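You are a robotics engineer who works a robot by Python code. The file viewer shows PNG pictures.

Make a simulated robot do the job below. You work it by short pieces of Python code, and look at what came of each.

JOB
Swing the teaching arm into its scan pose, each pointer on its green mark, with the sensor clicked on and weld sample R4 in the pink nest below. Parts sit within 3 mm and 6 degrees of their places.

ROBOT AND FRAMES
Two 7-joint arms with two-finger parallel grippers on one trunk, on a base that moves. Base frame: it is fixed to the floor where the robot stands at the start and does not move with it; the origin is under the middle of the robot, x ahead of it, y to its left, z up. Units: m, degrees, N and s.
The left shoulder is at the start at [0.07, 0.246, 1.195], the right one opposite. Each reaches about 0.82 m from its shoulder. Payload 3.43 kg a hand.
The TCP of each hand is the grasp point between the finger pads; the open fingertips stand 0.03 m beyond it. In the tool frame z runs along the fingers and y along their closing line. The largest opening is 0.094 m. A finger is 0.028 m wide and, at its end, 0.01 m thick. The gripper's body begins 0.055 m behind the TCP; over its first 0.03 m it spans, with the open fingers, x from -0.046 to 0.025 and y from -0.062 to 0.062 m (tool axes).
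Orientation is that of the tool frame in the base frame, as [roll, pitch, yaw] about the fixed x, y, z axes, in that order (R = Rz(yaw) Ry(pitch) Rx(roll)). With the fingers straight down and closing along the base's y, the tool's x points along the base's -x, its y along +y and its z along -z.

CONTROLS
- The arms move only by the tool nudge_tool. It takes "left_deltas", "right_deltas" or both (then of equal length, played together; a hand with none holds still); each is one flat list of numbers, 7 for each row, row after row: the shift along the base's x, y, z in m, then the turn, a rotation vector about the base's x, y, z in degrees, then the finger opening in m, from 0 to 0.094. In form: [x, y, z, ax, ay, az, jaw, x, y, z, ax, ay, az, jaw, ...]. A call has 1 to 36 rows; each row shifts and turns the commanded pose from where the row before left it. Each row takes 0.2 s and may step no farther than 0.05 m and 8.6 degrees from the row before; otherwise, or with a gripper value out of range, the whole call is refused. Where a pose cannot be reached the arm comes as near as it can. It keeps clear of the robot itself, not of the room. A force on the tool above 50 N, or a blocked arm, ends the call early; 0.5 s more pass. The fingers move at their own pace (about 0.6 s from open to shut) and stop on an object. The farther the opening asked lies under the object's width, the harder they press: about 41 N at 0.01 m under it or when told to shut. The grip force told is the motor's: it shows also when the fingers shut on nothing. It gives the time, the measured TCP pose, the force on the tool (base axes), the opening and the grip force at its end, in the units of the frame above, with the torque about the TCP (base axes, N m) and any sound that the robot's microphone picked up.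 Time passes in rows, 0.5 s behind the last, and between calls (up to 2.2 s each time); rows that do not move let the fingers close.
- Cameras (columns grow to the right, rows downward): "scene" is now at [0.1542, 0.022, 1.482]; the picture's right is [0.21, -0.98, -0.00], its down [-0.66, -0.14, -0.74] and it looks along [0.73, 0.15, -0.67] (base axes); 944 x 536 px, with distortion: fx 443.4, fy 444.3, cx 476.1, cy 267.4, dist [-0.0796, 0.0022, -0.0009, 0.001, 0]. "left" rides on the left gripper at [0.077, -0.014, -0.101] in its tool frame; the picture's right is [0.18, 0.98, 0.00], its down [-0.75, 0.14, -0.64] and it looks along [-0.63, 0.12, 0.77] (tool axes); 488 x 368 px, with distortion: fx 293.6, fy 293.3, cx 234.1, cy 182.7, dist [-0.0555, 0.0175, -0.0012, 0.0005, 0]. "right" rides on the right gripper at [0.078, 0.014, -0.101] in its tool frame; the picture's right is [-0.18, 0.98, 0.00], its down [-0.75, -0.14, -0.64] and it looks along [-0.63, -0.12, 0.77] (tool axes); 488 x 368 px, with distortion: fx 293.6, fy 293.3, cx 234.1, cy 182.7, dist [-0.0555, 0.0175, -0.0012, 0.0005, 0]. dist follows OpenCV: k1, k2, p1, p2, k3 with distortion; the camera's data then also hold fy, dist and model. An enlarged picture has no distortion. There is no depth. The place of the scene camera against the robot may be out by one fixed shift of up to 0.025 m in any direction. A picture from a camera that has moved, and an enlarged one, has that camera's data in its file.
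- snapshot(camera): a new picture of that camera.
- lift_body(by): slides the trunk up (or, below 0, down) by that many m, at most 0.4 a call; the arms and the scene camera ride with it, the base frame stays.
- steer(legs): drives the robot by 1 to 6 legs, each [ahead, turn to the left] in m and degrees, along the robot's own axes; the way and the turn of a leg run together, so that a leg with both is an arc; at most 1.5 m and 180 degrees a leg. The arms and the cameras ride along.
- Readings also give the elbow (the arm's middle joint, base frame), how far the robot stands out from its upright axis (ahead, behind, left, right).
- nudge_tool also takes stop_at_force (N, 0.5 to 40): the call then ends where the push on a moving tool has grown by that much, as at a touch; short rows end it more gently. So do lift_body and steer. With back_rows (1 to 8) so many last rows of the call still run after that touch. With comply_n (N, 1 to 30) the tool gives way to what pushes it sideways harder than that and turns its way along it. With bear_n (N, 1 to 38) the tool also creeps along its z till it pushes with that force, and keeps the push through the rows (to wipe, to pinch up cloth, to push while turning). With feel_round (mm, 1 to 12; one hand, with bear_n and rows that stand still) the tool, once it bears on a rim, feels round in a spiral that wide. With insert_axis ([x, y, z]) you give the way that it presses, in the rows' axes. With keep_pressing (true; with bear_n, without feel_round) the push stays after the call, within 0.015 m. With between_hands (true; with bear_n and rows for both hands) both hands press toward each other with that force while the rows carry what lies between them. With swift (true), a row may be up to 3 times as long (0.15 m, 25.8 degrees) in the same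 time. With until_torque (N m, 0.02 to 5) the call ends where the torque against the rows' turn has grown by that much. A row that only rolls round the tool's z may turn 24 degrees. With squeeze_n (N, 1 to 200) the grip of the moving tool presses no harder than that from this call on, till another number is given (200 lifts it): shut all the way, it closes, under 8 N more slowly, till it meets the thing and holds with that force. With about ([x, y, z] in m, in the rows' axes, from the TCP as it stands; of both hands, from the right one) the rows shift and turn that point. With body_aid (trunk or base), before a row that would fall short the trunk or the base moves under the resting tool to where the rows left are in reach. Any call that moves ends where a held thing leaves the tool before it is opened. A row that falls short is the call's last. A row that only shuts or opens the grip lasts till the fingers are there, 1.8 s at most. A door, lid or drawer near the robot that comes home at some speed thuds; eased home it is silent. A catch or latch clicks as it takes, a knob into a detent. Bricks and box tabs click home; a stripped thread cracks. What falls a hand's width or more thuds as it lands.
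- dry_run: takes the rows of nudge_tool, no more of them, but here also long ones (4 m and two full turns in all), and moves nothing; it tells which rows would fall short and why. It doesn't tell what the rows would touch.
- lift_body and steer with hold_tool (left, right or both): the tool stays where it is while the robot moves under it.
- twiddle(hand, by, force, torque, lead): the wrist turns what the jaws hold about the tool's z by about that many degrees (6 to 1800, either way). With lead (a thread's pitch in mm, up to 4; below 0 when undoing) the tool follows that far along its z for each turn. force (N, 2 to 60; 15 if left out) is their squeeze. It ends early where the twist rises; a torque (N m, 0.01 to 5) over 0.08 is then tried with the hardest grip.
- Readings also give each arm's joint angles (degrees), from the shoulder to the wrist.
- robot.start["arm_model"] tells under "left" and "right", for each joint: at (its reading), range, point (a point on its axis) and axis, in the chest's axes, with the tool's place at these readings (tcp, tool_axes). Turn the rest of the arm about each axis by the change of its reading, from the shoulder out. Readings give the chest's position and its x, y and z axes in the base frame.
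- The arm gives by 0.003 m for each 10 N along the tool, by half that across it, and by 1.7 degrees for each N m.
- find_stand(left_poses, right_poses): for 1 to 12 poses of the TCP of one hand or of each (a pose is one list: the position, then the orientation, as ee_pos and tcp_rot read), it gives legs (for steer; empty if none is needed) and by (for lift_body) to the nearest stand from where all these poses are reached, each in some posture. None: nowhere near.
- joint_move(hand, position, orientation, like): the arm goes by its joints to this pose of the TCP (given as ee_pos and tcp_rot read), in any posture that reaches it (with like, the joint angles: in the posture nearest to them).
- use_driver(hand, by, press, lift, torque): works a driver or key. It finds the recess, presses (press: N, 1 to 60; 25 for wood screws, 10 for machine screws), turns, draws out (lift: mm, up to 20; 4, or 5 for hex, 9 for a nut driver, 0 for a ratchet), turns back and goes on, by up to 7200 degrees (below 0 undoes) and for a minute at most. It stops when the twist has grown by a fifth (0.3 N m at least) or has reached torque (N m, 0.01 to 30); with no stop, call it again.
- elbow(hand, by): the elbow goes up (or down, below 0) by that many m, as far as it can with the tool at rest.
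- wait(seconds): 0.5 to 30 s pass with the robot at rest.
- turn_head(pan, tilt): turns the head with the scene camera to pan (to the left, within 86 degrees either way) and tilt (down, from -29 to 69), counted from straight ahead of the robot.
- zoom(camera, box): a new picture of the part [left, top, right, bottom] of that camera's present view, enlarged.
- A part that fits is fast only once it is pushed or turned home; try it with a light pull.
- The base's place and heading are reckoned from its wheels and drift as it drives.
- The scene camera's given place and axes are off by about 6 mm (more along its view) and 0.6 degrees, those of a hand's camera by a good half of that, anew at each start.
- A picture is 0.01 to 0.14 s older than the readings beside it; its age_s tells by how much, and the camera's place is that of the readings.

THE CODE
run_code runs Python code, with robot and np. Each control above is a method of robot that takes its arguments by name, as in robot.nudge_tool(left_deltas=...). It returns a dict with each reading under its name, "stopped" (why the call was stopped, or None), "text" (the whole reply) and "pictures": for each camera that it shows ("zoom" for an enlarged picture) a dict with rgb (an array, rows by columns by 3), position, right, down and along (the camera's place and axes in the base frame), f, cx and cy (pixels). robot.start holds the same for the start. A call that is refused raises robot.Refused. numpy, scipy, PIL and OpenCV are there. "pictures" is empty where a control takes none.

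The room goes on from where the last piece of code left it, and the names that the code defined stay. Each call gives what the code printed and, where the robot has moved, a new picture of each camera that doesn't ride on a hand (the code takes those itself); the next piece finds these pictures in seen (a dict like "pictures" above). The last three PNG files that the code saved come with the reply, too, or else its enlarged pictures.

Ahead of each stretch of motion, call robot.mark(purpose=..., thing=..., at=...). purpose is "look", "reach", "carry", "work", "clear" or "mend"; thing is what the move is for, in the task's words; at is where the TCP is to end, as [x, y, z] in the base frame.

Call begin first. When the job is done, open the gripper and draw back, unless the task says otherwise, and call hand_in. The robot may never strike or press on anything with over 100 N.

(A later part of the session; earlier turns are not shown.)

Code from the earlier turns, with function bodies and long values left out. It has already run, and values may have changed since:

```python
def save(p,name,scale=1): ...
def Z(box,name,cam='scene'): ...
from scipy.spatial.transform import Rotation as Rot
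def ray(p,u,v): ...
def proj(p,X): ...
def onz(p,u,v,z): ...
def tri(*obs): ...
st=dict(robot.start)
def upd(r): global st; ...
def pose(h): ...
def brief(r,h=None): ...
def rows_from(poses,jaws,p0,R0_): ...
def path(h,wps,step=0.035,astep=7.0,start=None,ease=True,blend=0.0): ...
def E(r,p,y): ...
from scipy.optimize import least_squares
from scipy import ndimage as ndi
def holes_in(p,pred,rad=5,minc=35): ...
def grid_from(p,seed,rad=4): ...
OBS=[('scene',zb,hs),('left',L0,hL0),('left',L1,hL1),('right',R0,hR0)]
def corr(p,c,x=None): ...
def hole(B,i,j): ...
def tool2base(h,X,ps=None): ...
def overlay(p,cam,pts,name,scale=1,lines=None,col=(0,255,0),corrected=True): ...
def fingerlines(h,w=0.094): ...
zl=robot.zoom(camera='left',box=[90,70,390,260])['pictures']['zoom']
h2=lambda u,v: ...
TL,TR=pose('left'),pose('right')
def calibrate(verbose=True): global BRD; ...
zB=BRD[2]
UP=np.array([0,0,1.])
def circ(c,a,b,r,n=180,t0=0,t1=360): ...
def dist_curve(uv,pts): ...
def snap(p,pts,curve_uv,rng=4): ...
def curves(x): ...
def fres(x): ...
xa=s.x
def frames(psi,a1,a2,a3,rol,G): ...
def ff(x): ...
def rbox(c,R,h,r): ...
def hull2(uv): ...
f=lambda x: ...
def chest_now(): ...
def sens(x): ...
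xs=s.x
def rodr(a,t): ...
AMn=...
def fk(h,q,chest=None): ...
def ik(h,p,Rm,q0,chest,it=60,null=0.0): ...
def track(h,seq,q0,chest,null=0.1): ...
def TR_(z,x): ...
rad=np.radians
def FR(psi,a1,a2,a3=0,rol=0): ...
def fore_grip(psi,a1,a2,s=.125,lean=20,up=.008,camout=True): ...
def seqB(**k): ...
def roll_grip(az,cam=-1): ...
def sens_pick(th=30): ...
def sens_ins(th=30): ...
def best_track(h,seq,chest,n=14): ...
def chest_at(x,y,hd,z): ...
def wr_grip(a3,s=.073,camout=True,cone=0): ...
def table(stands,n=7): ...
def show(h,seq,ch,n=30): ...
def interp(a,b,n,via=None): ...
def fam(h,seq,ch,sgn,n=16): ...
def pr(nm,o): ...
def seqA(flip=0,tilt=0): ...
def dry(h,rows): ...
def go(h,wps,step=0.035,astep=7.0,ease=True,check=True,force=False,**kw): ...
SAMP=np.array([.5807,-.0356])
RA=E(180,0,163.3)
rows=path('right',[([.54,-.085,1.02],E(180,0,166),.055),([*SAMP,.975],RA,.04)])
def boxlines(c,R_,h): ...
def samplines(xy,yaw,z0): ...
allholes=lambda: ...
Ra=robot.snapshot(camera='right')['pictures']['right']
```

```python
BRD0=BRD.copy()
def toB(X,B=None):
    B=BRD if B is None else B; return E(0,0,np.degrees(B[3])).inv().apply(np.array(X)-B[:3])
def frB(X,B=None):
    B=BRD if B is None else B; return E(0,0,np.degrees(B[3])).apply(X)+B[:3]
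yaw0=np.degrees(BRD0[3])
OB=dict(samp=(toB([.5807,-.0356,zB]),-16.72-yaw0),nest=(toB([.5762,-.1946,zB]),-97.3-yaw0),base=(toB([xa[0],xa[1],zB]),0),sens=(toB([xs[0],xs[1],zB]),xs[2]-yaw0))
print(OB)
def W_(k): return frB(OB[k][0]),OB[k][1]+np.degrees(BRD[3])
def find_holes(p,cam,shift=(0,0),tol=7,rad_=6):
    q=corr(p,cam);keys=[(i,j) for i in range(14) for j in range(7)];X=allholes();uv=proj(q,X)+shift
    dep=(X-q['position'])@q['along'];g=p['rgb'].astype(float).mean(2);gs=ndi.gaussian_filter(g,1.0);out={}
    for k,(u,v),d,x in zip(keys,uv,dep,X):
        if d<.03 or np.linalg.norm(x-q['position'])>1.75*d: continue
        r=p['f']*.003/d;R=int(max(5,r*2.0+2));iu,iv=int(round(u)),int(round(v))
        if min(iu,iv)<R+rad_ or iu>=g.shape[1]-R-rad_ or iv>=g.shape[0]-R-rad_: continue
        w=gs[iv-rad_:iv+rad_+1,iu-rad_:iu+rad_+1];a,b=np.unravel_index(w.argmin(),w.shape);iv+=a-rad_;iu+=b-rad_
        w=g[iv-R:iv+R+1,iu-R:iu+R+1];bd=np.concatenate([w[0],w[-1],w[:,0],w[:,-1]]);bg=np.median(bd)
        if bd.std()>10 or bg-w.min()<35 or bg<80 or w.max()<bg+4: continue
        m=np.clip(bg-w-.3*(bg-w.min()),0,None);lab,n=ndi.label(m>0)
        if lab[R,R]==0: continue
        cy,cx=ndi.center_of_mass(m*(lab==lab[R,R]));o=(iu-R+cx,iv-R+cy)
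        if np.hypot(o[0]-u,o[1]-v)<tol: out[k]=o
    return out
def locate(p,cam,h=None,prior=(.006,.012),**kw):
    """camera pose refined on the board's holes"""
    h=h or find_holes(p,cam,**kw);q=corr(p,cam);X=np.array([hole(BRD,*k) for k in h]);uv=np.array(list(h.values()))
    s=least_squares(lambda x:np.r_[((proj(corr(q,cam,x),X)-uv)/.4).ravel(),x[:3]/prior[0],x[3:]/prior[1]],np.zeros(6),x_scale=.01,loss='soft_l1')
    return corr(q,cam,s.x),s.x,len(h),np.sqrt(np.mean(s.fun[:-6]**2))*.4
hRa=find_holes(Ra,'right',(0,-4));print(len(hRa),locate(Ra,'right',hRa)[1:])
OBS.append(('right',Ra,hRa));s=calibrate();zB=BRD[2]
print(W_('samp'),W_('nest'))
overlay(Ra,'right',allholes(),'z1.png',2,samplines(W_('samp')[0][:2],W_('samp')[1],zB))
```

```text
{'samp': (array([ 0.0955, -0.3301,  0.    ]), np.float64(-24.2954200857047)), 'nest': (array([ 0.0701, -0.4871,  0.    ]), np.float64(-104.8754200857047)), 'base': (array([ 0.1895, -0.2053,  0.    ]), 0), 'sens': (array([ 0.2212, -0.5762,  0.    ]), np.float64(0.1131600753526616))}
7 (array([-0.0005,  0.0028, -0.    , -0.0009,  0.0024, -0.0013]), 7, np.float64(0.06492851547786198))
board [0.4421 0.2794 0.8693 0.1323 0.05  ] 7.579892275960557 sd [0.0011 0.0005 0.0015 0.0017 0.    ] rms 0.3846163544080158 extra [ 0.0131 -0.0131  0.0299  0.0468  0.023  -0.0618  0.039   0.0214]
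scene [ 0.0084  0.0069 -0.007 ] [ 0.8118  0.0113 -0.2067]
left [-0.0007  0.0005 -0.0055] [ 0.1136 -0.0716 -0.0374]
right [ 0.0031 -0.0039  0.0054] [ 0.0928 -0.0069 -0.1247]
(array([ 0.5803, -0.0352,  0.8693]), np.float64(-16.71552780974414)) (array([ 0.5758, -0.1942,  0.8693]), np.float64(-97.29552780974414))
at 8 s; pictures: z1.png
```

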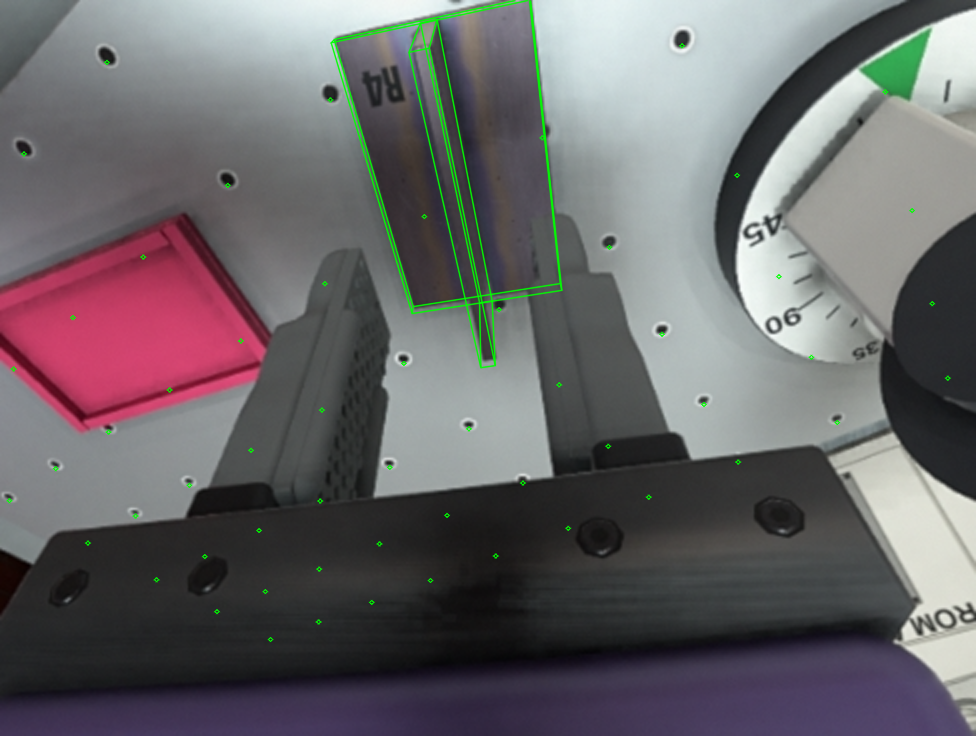

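```python
def M_(p): return np.stack([p['right'],p['down'],p['along']],1)
def fix(h,p=None,verbose=True,**kw):
    """true tool pose (board-registered) from the hand camera"""
    p=p or robot.snapshot(camera=h)['pictures'][h]
    q,x,n,rms=locate(p,h,prior=(.004,.004),**kw);q0=corr(p,h);D=Rot.from_matrix(M_(q)@M_(q0).T);t,Q=pose(h)
    tt=q['position']+D.apply(t-q0['position'])
    if verbose: print('fix',h,'n',n,'rms',round(rms,2),'true-read',(tt-t).round(4),np.degrees(D.as_rotvec()).round(2))
    return tt,D*Q,q
tt,Qt,q=fix('right');off=tt-pose('right')[0]
ps,ys=W_('samp')
tgt=np.array([ps[0],ps[1],zB+.048])-off;print(tgt)
r=go('right',[(tgt,E(180,0,180+ys),.03)],step=.025)
tt,Qt,q=fix('right');print(tt-ps)
Rb=robot.snapshot(camera='right')['pictures']['right'];qq=locate(Rb,'right')[0]
overlay(qq,'right',allholes(),'z1.png',2,samplines(ps[:2],ys,zB),corrected=False)
```

```text
fix right n 7 rms 0.06 true-read [ 0.0013 -0.0007  0.0013] [-0.01 -0.06  0.05]
[ 0.5789 -0.0345  0.916 ]
stopped: None t 9.9
right pos [0.5775, -0.0338, 0.9179] rot [-180.0, 0.3, 163.2] F [-0.6, -0.2, 0.5] T [-0.04, -0.01, 0.01] w 0.0297 g 0.2 q [104.8, 3.4, 48.1, 65.5, -35.8, -72.8, 84.8] elb [0.3564, -0.2427, 1.2511]
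fix right n 3 rms 0.06 true-read [0.0008 0.0002 0.0013] [ 0.04 -0.01 -0.08]
[-0.0019  0.0016  0.0498]
at 10 s; pictures: scene, z1.png
```

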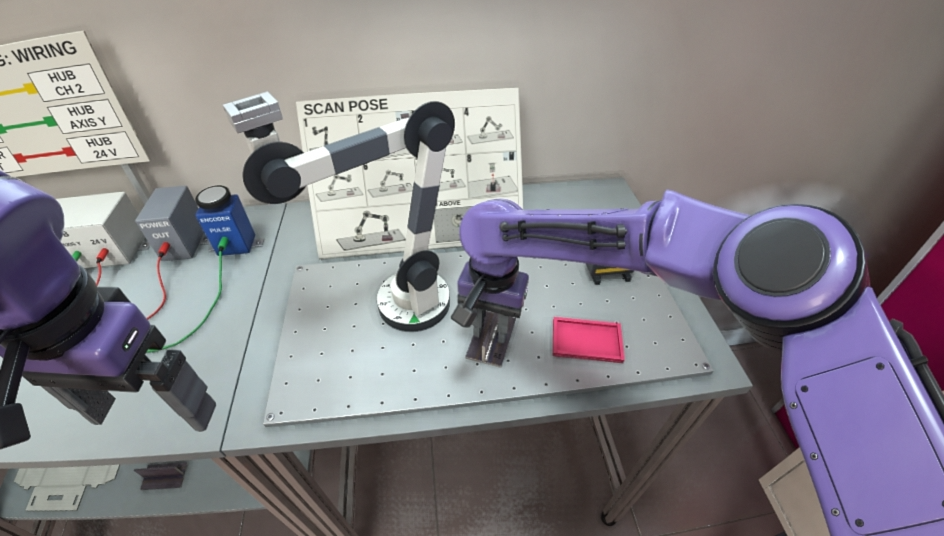

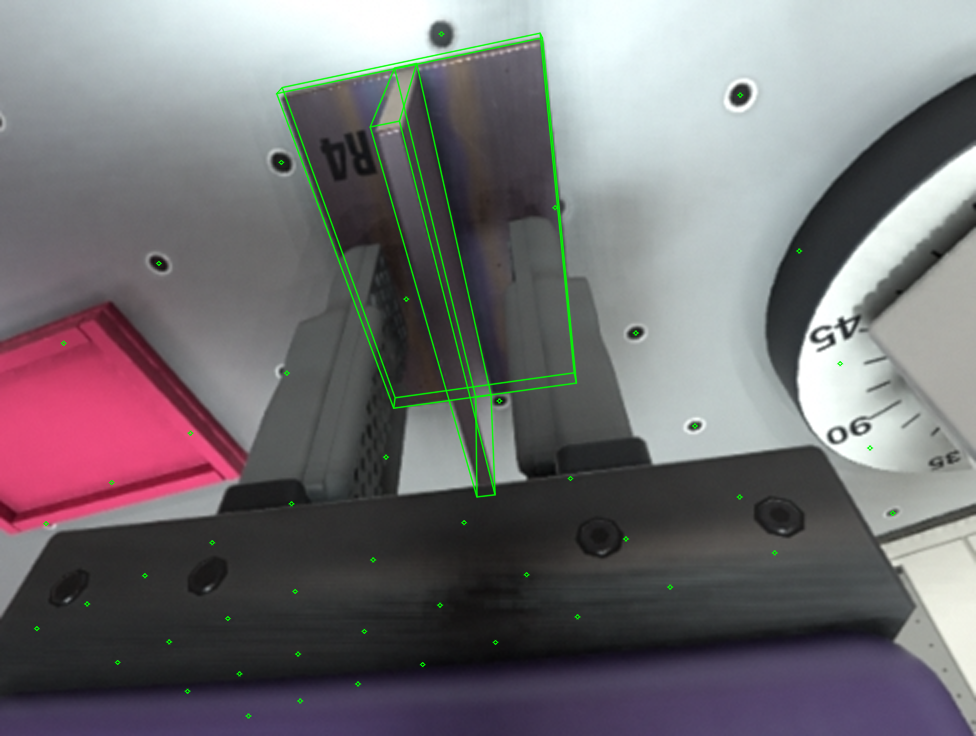

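```python
def nud(h,rows,**kw):
    r=upd(robot.nudge_tool(**{h+'_deltas':[float(x) for x in np.ravel(rows)]},**kw));brief(r,h);return r
r=nud('right',[[.0015,-.0012,-.002,0,0,0,.015],[0,0,0,0,0,0,0]])
tt,Qt,q=fix('right')
if 0.001<st['right_width']<.008:
    pn,yn=W_('nest');p=pose('right')[0]
    robot.mark(purpose='carry',thing='weld sample R4',at=[pn[0],pn[1],.92])
    r=go('right',[(p+[0,0,.022],E(180,0,180+ys),0),(p+[-.001,-.03,.04],E(180,0,180+ys-14),0),([pn[0],pn[1]+.02,.955],E(180,0,180+yn+9),0),([pn[0]-.001,pn[1],.938],E(180,0,180+yn),0)],step=.03)
    Rc=robot.snapshot(camera='right')['pictures']['right'];save(Rc,'z1.png',2)
    tt,Qt,q=fix('right',Rc)
    zc=Z([520,280,670,380],'z2.png')
```

```text
stopped: None t 10.6
right pos [0.5799, -0.0339, 0.9167] rot [-180.0, 0.3, 163.2] F [-2.2, 1.4, 3.0] T [0.02, 0.03, 0.0] w 0.0091 g 40.6 q [104.4, 3.3, 48.1, 64.8, -35.7, -72.9, 84.3] elb [0.3548, -0.2436, 1.2485]
fix right n 3 rms 0.04 true-read [-0.0014 -0.0006  0.0019] [-0.02  0.03  0.02]
at 11 s; pictures: scene
```

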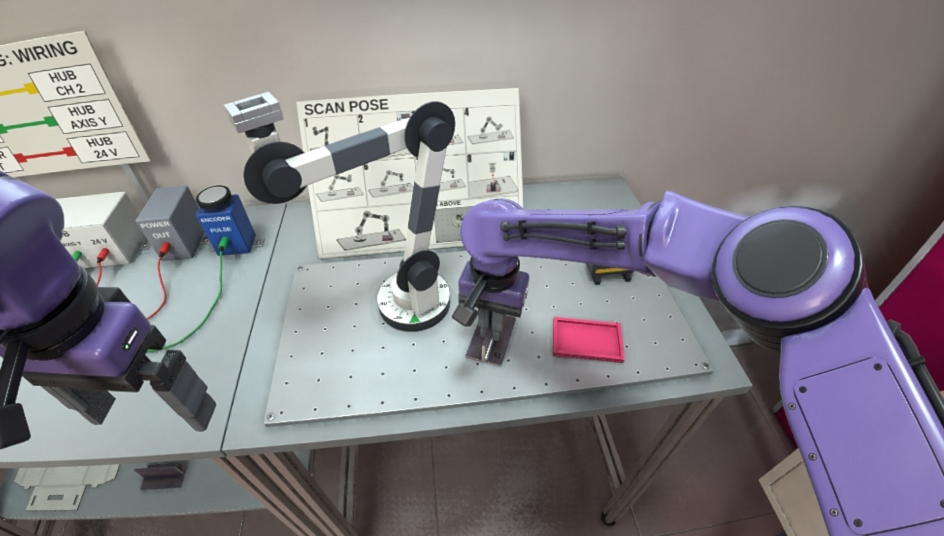

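```python
r=robot.snapshot(camera='right');print(r['text']);Rc=r['pictures']['right']
overlay(locate(Rc,'right')[0],'right',allholes(),'z1.png',2,samplines(ps[:2],ys,zB),corrected=False)
a=Z([150,20,300,260],'z2.png','right')
zc=Z([440,280,560,375],'z3.png')
```

```text
taken
at 11 s; pictures: z1.png, z2.png, z3.png
```

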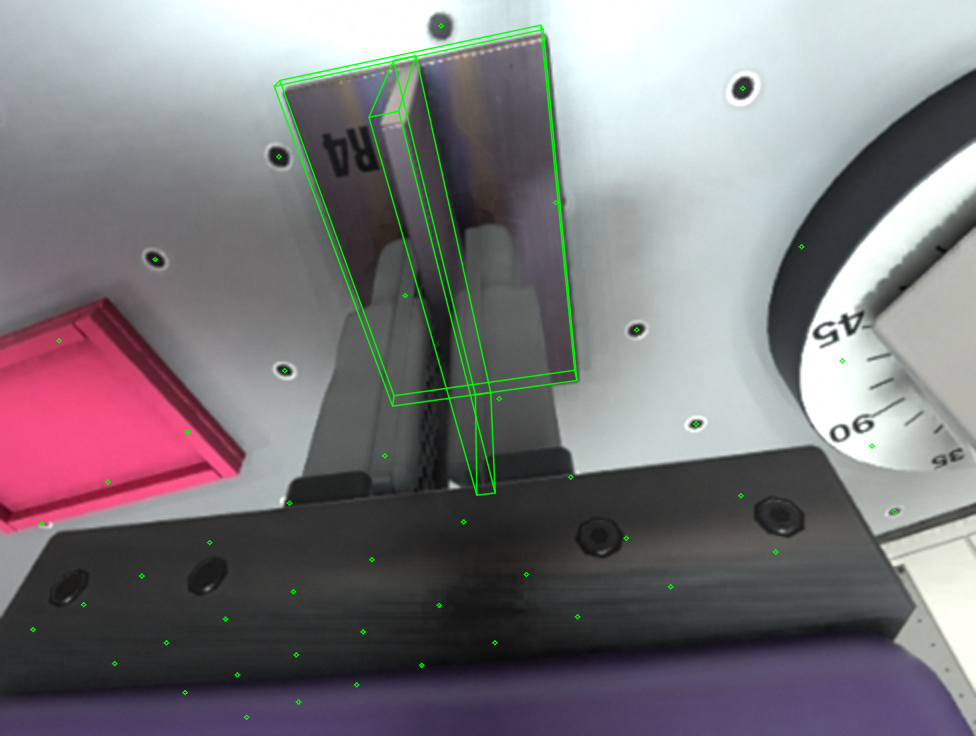

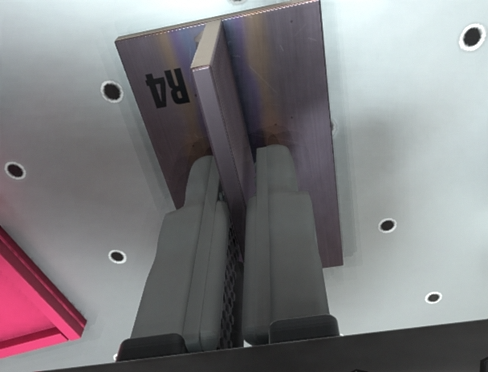

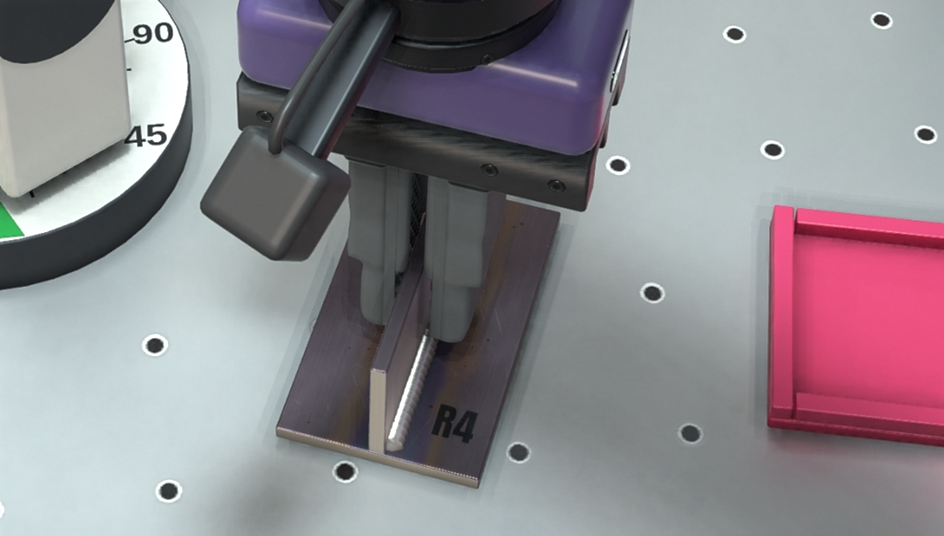

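```python
r=upd(robot.wait(seconds=0.5));brief(r,'right')
a=Z([170,60,290,260],'z2.png','right')
zc=Z([470,305,520,355],'z3.png')
```

```text
stopped: None t 11.1
right pos [0.5801, -0.034, 0.9167] rot [-180.0, 0.2, 163.4] F [-2.7, 1.2, 5.1] T [0.0, 0.16, 0.04] w 0.0091 g 40.6 q [104.4, 3.3, 48.1, 64.8, -35.7, -72.9, 84.3] elb [0.3548, -0.2436, 1.2485]
at 11 s; pictures: scene, z2.png, z3.png
```

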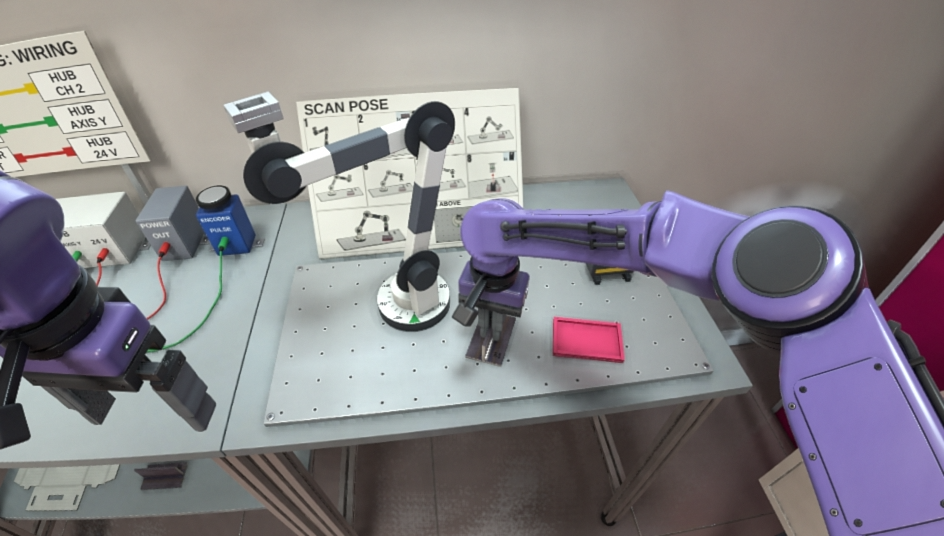

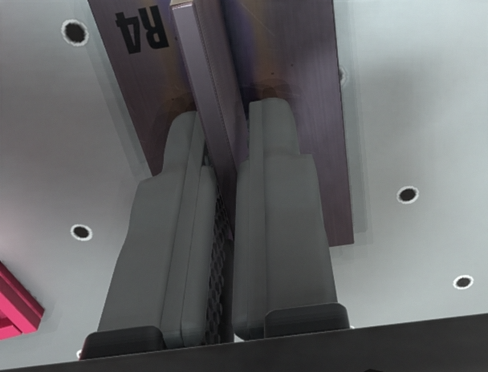

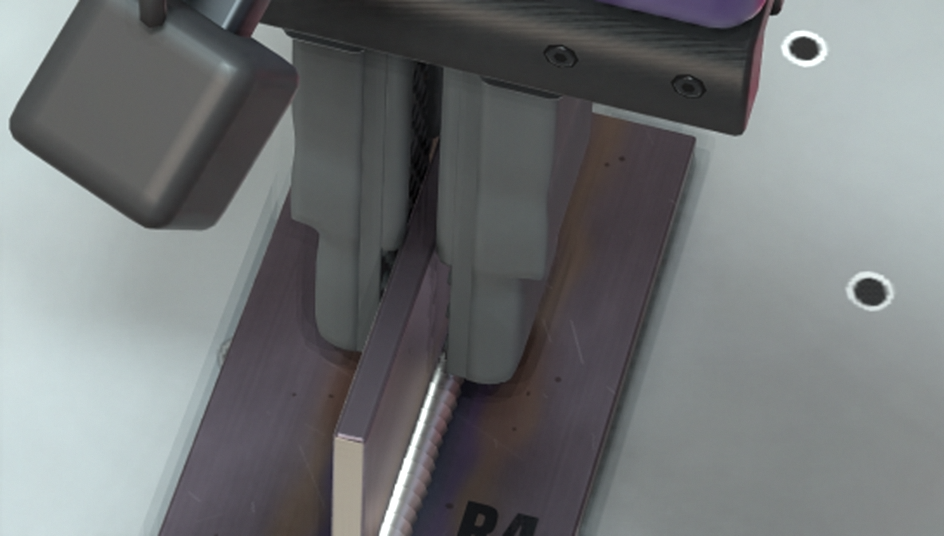

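```python
def on_tool_plane(p,h,u,v,axis,val,T=None):
    t,Q=T or pose(h);o,d=ray(corr(p,h),u,v);o=Q.inv().apply(o-t);d=Q.inv().apply(d);return o+d*(val-o[axis])/d[axis]
for uv in[(206,166),(216,180),(196,111),(249,101),(240,163),(236,200),(236,325),(212,340)]: print(uv,on_tool_plane(a,'right',*uv,0,.0135))
for uv in[(147,393),(158,405),(737,480)]: print(uv,on_tool_plane(zl,'left',*h2(*uv),0,-.0135,TL))
tt,Qt,q=fix('right');print(tt[2]-zB)
```

```text
(206, 166) [ 0.0135 -0.0024  0.0023]
(216, 180) [ 0.0135  0.0001 -0.0036]
(196, 111) [ 0.0135 -0.0067  0.0286]
(249, 101) [0.0135 0.0069 0.029 ]
(240, 163) [0.0135 0.005  0.0013]
(236, 200) [ 0.0135  0.0044 -0.0115]
(236, 325) [ 0.0135  0.005  -0.0424]
(212, 340) [ 0.0135  0.0015 -0.0446]
(147, 393) [-0.0135 -0.0472  0.0097]
(158, 405) [-0.0135 -0.045   0.0072]
(737, 480) [-0.0135  0.0474  0.0087]
fix right n 3 rms 0.08 true-read [-0.0014 -0.0006  0.0019] [-0.01  0.02  0.01]
0.04927751171091799
at 11 s; pictures: none, as the robot has not moved
```

```python
robot.mark(purpose='mend',thing='weld sample R4',at=[.580,-.034,.9237])
r=nud('right',[[0,0,.003,0,0,0,.016],[0,0,.004,0,0,0,.016],[0,0,0,0,0,0,0]])
tt,Qt,q=fix('right');print(tt[2]-zB)
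a=Z([170,60,290,260],'z2.png','right')
```

```text
stopped: None t 12.7
right pos [0.5794, -0.0353, 0.9213] rot [-180.0, 0.1, 163.4] F [-0.2, 0.2, -3.8] T [-0.04, -0.03, -0.01] w 0.0091 g 41.0 q [105.3, 3.6, 48.1, 65.5, -35.2, -73.3, 84.4] elb [0.3557, -0.2441, 1.2537]
fix right n 3 rms 0.07 true-read [ 0.0002 -0.0004  0.0013] [ 0.01  0.01 -0.04]
0.05326169665885727
at 13 s; pictures: scene, z2.png
```

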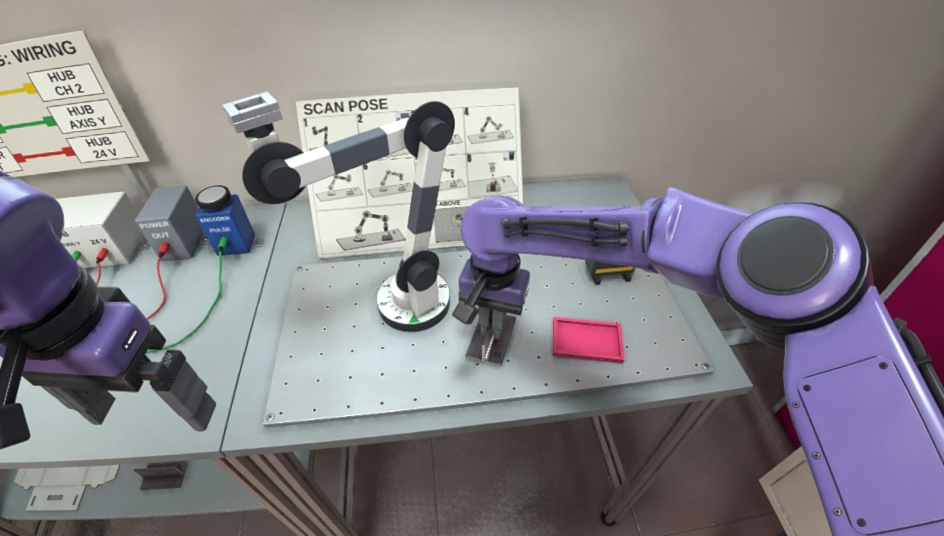

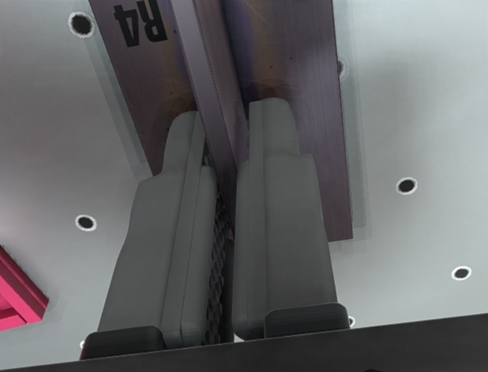

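```python
pn,yn=W_('nest');p=pose('right')[0]
robot.mark(purpose='carry',thing='weld sample R4',at=[pn[0],pn[1],.923])
r=go('right',[(p+[0,-.004,.018],E(180,0,180+ys),0),(p+[-.001,-.035,.027],E(180,0,180+ys-16),0),([pn[0],pn[1]+.02,.946],E(180,0,180+yn+9),0),([pn[0],pn[1],.938],E(180,0,180+yn),0)],step=.03)
Rc=robot.snapshot(camera='right')['pictures']['right'];save(Rc,'z1.png',2)
tt,Qt,q=fix('right',Rc)
zc=Z([520,280,670,380],'z2.png')
```

```text
stopped: stopped in row 8 (right hand): the held thing left the tool; the commanded pose is now the measured one t 14.6
right pos [0.5775, -0.0977, 0.9488] rot [179.9, 0.0, 131.9] F [-0.2, 0.1, -0.5] T [-0.04, 0.02, -0.04] w 0.0002 g 31.5 q [114.6, 10.8, 40.9, 75.3, -30.4, -69.4, 109.2] elb [0.3405, -0.2819, 1.2944]
fix right n 11 rms 0.09 true-read [ 0.0017 -0.0003 -0.0005] [-0.   -0.07 -0.06]
at 15 s; pictures: scene, z1.png, z2.png
```

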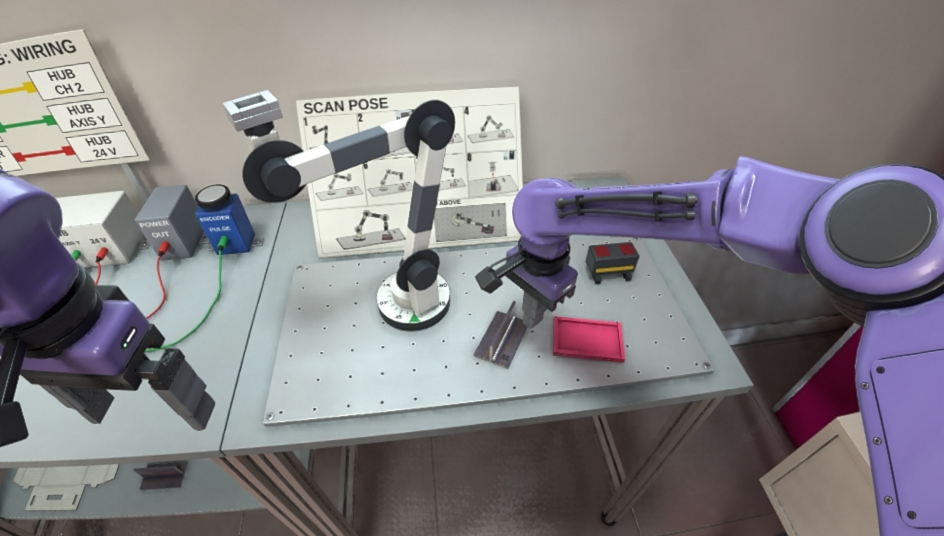

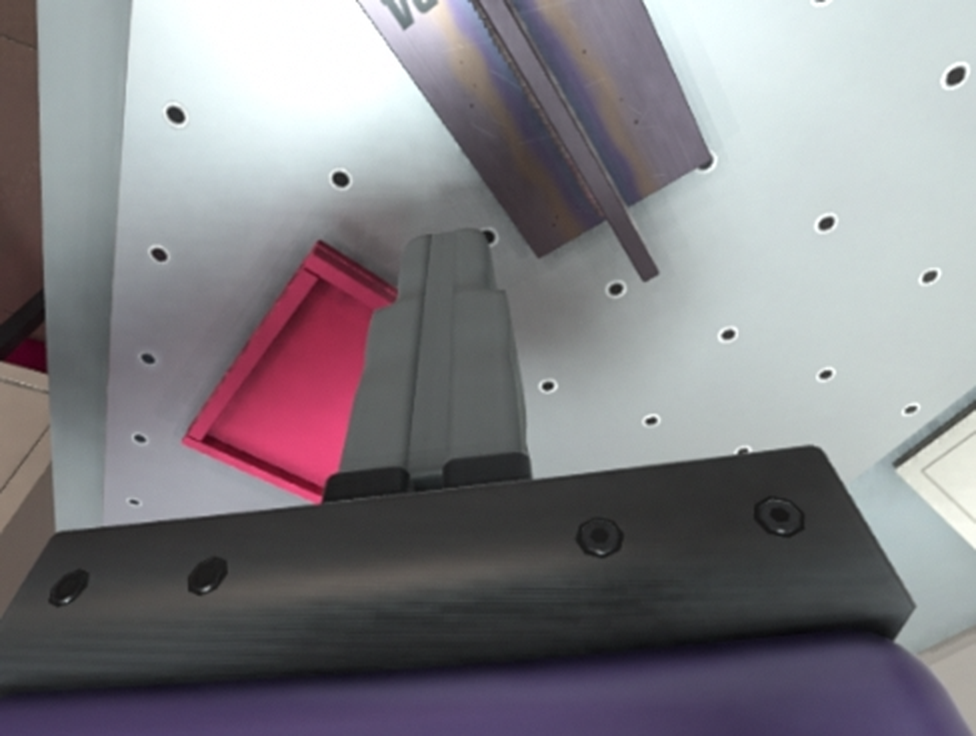

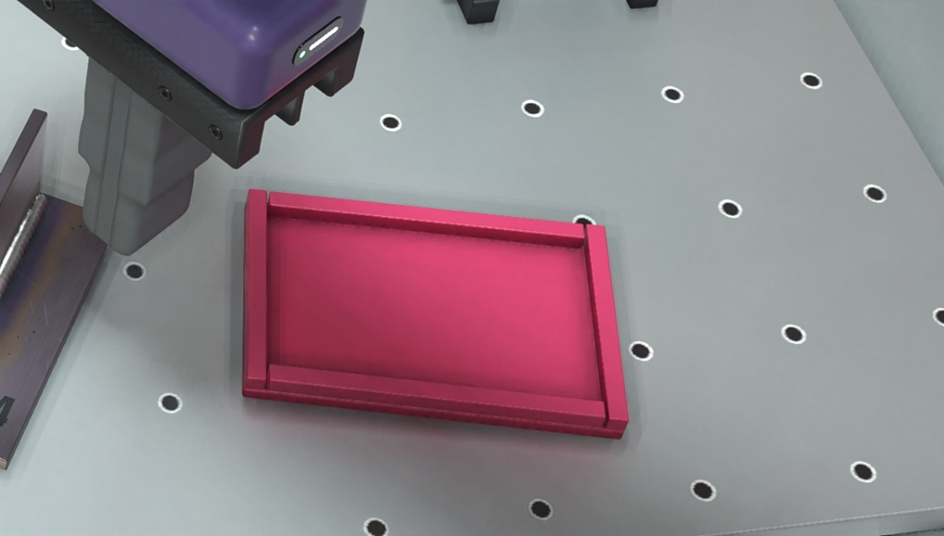

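```python
def scene_fix(box=[250,235,730,435],**kw):
    """returns a function that registers scene pictures of the present head pose to the board"""
    p=robot.zoom(camera='scene',box=box)['pictures']['zoom'];best=None
    for du in range(-16,17,8):
        for dv in range(-16,17,8):
            h=find_holes(p,'scene',(du,dv),tol=8)
            if best is None or len(h)>len(best): best=h
    q,x,n,rms=locate(p,'scene',best,prior=(.01,.012))
    tot=lambda pic:corr(corr(pic,'scene'),'scene',x)
    uv=proj(q,np.array([hole(BRD,*k) for k in best]));best={k:v for (k,v),u in zip(best.items(),uv) if np.linalg.norm(u-v)<1.2}
    q,x,n,rms=locate(p,'scene',best,prior=(.01,.012))
    print('scene fix n',n,'rms',round(rms,2),x[:3].round(4),np.degrees(x[3:]).round(2))
    return lambda pic:corr(corr(pic,'scene'),'scene',x)
SF=scene_fix()
zs2=Z([440,290,580,380],'z1.png')
```

```text
scene fix n 54 rms 0.07 [ 0.0015 -0.0015  0.0019] [ 0.01 -0.01  0.01]
at 15 s; pictures: z1.png
```

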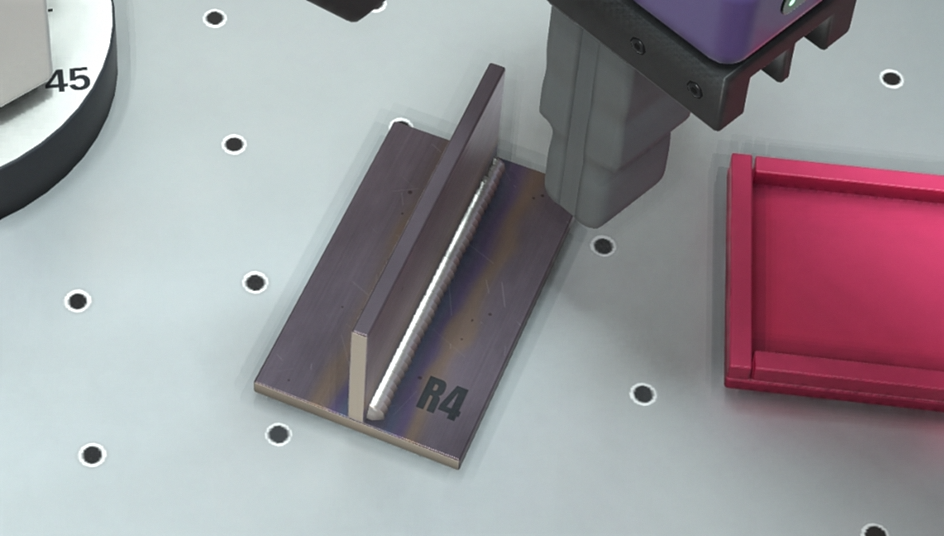

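```python
c=SF(zs2)
A_,B_,C_=[onz(c,*uv,zB+.005) for uv in[(254,382),(460,461),(393,123)]]
ctr=(B_+C_)/2;ys=np.degrees(np.arctan2(*(C_-A_)[[1,0]]));print(ctr,ys,np.degrees(np.arctan2(*(A_-B_)[[1,0]]))-90,np.linalg.norm(C_-A_),np.linalg.norm(B_-A_))
for h in(.045,.046):print(h,(onz(c,360,333,zB+h)+onz(c,497,65,zB+h))/2)
OB['samp']=(toB([ctr[0],ctr[1],zB]),ys-np.degrees(BRD[3]));ps,ys=W_('samp')
off=np.array([.001,-.0003,.0005]);p,Q=pose('right');RA=E(180,0,180+ys)
robot.mark(purpose='mend',thing='weld sample R4',at=[ps[0],ps[1],zB+.042])
tgt=np.array([ps[0],ps[1],zB+.050])-off
r=go('right',[(p+[0,.008,.012],Q,.02),([tgt[0],tgt[1]-.006,.962],RA,.04),([tgt[0],tgt[1],.945],RA,.036),(tgt,RA,.03)],step=.022)
Rb=robot.snapshot(camera='right')['pictures']['right'];tt,Qt,qq=fix('right',Rb);print(tt-ps)
overlay(qq,'right',allholes(),'z1.png',2,samplines(ps[:2],ys,zB),corrected=False)
```

```text
[ 0.5771 -0.0526  0.8743] -24.08175000014596 -24.013744975151383 0.0987668350783973 0.0596776987905596
0.045 [ 0.5776 -0.0526  0.9143]
0.046 [ 0.5768 -0.0526  0.9153]
stopped: None t 17.6
right pos [0.5763, -0.0524, 0.9174] rot [-179.9, -0.2, 155.9] F [0.4, 0.4, -0.4] T [0.0, 0.02, -0.02] w 0.0299 g 0.1 q [107.0, 5.5, 45.6, 68.8, -34.7, -70.7, 90.2] elb [0.3514, -0.2514, 1.2601]
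fix right n 3 rms 0.03 true-read [0.0018 0.0004 0.0011] [-0.01 -0.    0.04]
[0.001  0.0006 0.0492]
at 18 s; pictures: scene, z1.png
```

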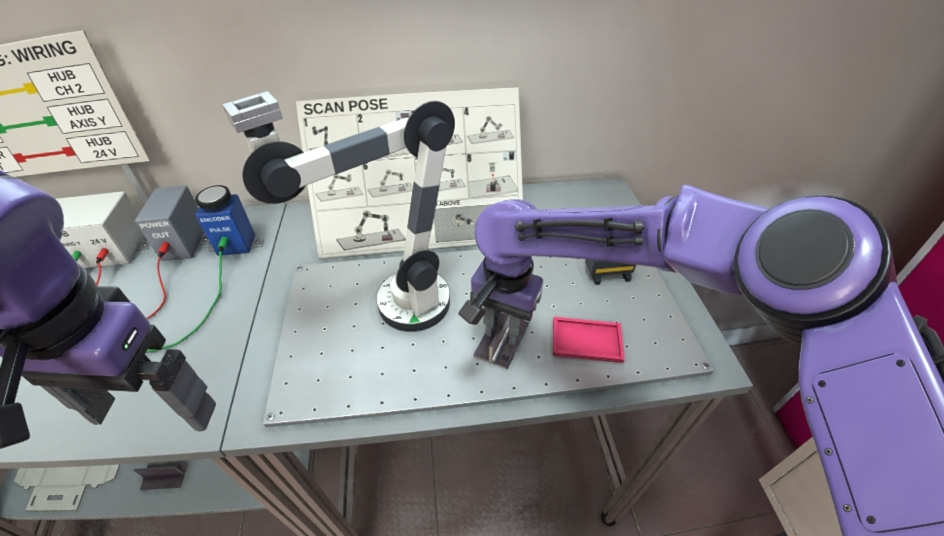

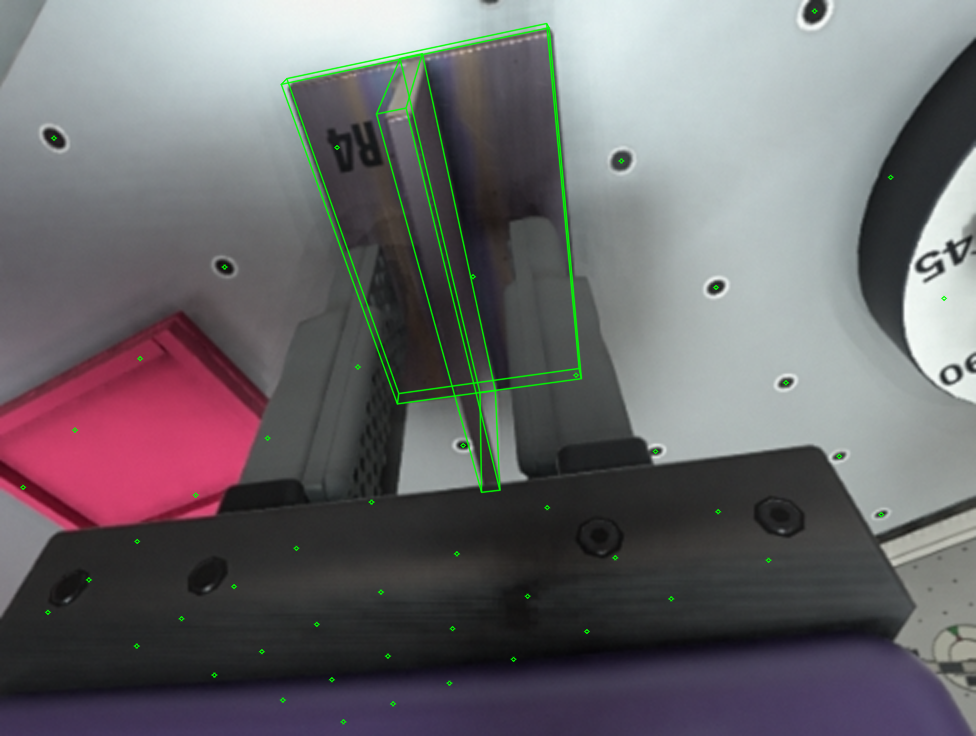

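```python
r=nud('right',[[0,0,-.005,0,0,0,.026],[0,0,-.003,0,0,0,.022],[0,0,0,0,0,0,.02],[0,0,0,0,0,0,0]])
Rb=robot.snapshot(camera='right')['pictures']['right'];tt,Qt,qq=fix('right',Rb);print(tt-ps)
a=Z([130,0,330,260],'z2.png','right')
zc=Z([475,305,530,360],'z3.png')
```

```text
stopped: None t 19.0
right pos [0.5764, -0.0541, 0.9082] rot [-179.6, -0.1, 155.8] F [1.3, 1.3, 2.4] T [-0.13, 0.05, 0.0] w 0.0093 g 41.6 q [106.0, 5.0, 45.2, 67.9, -34.9, -70.2, 89.8] elb [0.356, -0.2497, 1.2561]
fix right n 3 rms 0.05 true-read [0.001  0.0007 0.002 ] [ 0.08 -0.1  -0.12]
[ 0.0003 -0.0008  0.0409]
at 19 s; pictures: scene, z2.png, z3.png
```

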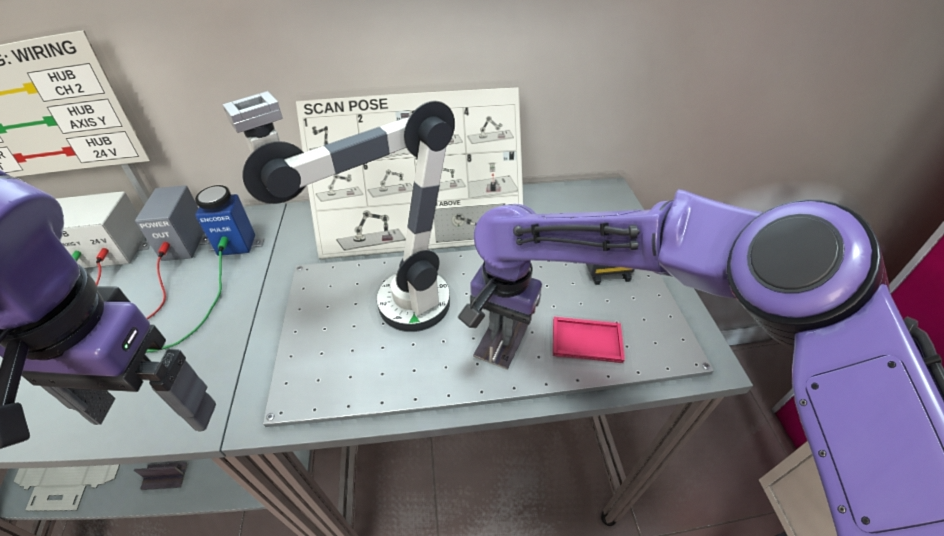

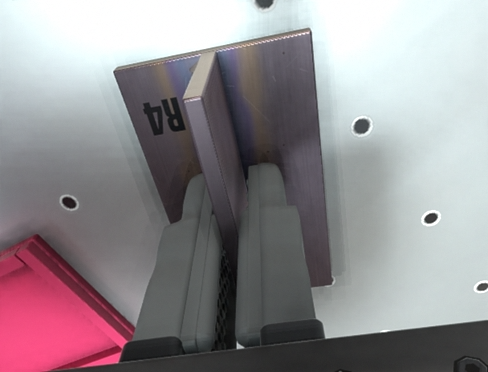

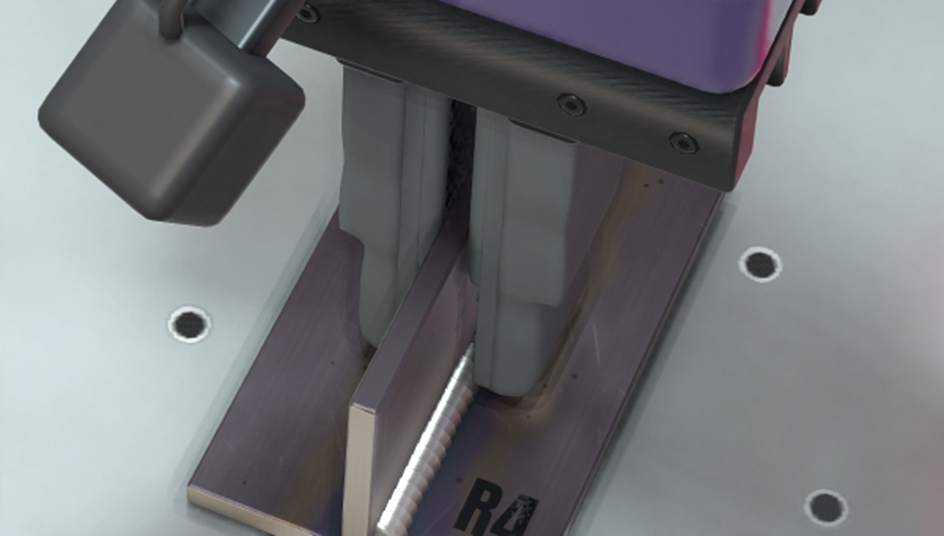

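```python
a0=a;pn,yn=W_('nest');p=pose('right')[0]
robot.mark(purpose='carry',thing='weld sample R4',at=[pn[0],pn[1],.913])
r=go('right',[(p+[0,-.003,.016],E(180,0,180+ys),0),(p+[0,-.03,.023],E(180,0,180+ys-16),0),([pn[0]-.001,pn[1]+.02,.931],E(180,0,180+yn+9),0),([pn[0]-.001,pn[1],.927],E(180,0,180+yn),0)],step=.025,astep=6)
Rc=robot.snapshot(camera='right')['pictures']['right']
tt,Qt,q=fix('right',Rc);print(tt-pn)
a=Z([130,0,330,260],'z1.png','right')
zc=Z([520,280,670,380],'z2.png')
```

```text
stopped: None t 22.3
right pos [0.5759, -0.1943, 0.9281] rot [179.7, 0.0, 83.0] F [-0.2, -0.1, -4.3] T [0.02, 0.0, 0.02] w 0.0092 g 41.2 q [120.8, 15.0, 25.4, 81.6, -24.1, -58.5, 141.8] elb [0.3288, -0.3085, 1.3149]
fix right n 5 rms 0.1 true-read [ 0.0008 -0.0006  0.0027] [-0.01 -0.   -0.1 ]
[ 0.0009 -0.0008  0.0614]
at 22 s; pictures: scene, z1.png, z2.png
```

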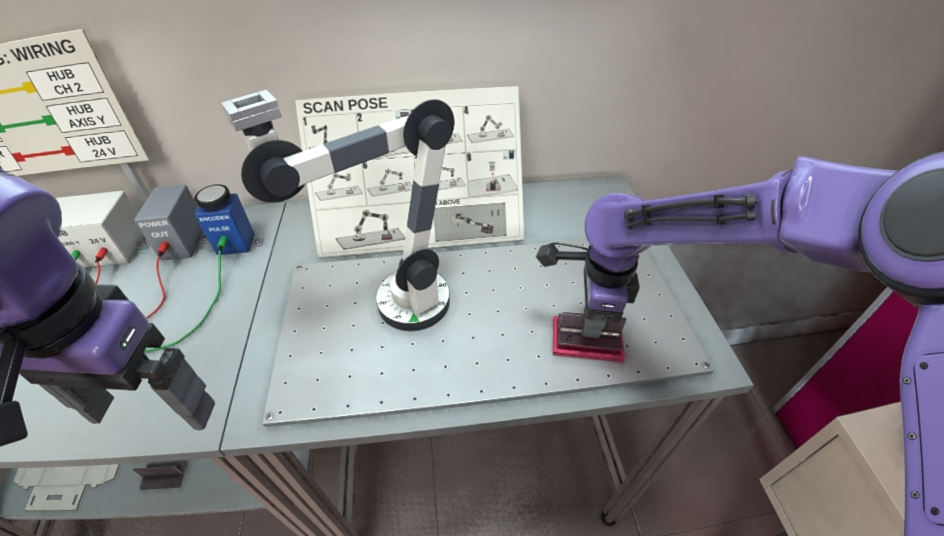

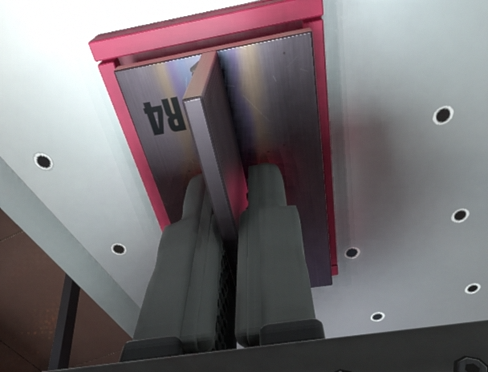

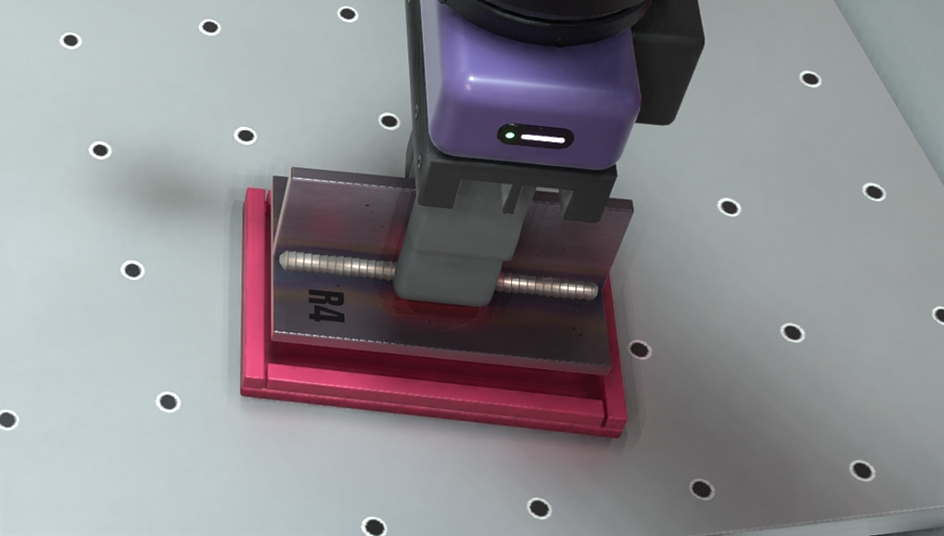

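```python
SF=scene_fix();c=SF(zc)
def same(q,pz):
    o=dict(pz)
    for k in('position','right','down','along'): o[k]=q[k]
    return o
cr_=same(q,a)
def sp(x,P): return x[:3]+Rot.from_rotvec(x[3:6]).apply(E(0,0,yn).apply(np.array(P)))
# sample frame: x along web (toward -y world), y = to the back
Ps=[(-.0497,-.0297,.005),(.0497,-.0297,.005),(-.0497,.0297,.005),(-.0497,-.0023,.045),(.0497,-.0023,.045)];us_=[(273,331),(611,366),(273,177),(292,178),(633,210)]
Pr=[(-.0497,-.0297,.005),(-.0497,.0297,.005),(.0497,.0297,.005),(-.0497,-.0023,.045),(-.0497,.0023,.045)];ur=[(115,69),(312,33),(332,285),(186,100),(201,97)]
s=least_squares(lambda x:np.r_[(proj(c,sp(x,Ps))-us_).ravel(),(proj(cr_,sp(x,Pr))-ur).ravel()],[*pn[:2],zB+.02,0,0,0],x_scale=.01)
print(s.x[:3]-pn,np.degrees(s.x[3:]),s.fun.round(1))
Cn=np.array([onz(c,*uv,zB+.010) for uv in[(243,376),(627,419),(247,188)]]);print((Cn[1]+Cn[2])/2-pn,np.degrees(np.arctan2(*(Cn[1]-Cn[0])[[1,0]])),yn)
```

```text
scene fix n 67 rms 0.06 [ 0.0015 -0.0016  0.0021] [-0.   -0.02  0.01]
[ 0.0024 -0.0004  0.0179] [-0.3691 -1.1586  0.1391] [ 1.  -0.1 -0.4 -0.1  0.9 -1.5 -0.4 -0.2  0.5  1.3  0.1  2.4 -0.6 -1.1
 -0.4 -0.4 -2.6 -0.5  2.6 -1.3]
[-0.0001 -0.      0.01  ] -97.42451160078487 -97.29552780974414
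at 22 s; pictures: 092_zoom.png
```

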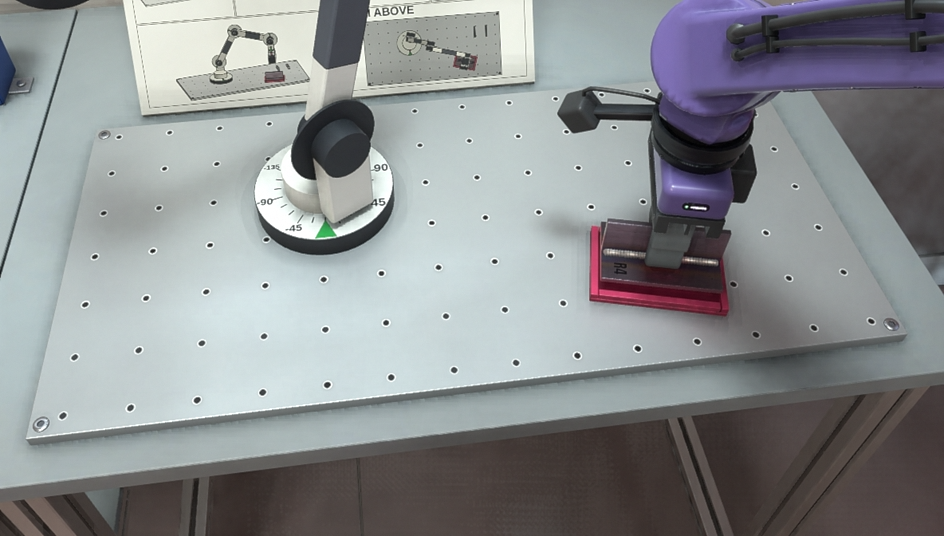

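```python
r=nud('right',[[-.002,.0004,-.002,0,.4,-.1,0],[0,0,-.004,0,0,0,0],[0,0,-.004,0,0,0,0],[0,0,-.003,0,0,0,0],[0,0,-.003,0,0,0,0],[0,0,-.002,0,0,0,0]],stop_at_force=5)
Rc=robot.snapshot(camera='right')['pictures']['right']
tt,Qt,q=fix('right',Rc);print(tt-pn)
a=Z([130,0,330,260],'z1.png','right')
zc=Z([520,280,670,380],'z2.png')
```

```text
stopped: stopped in row 6 (right hand): the force on the tool changed by as much as was asked; the commanded pose now lies on the row's line, as far along as the tool got t 24.1
right pos [0.5729, -0.1932, 0.9153] rot [179.9, -0.1, 82.5] F [-0.6, 0.0, -2.0] T [0.08, 0.03, -0.01] w 0.0092 g 41.6 q [119.4, 14.4, 24.8, 81.4, -24.2, -56.7, 141.6] elb [0.3308, -0.3063, 1.3098]
fix right n 4 rms 0.05 true-read [ 0.0005 -0.0001  0.0012] [-0.03 -0.02 -0.04]
[-0.0024  0.0008  0.0472]
at 24 s; pictures: scene, z1.png, z2.png
```

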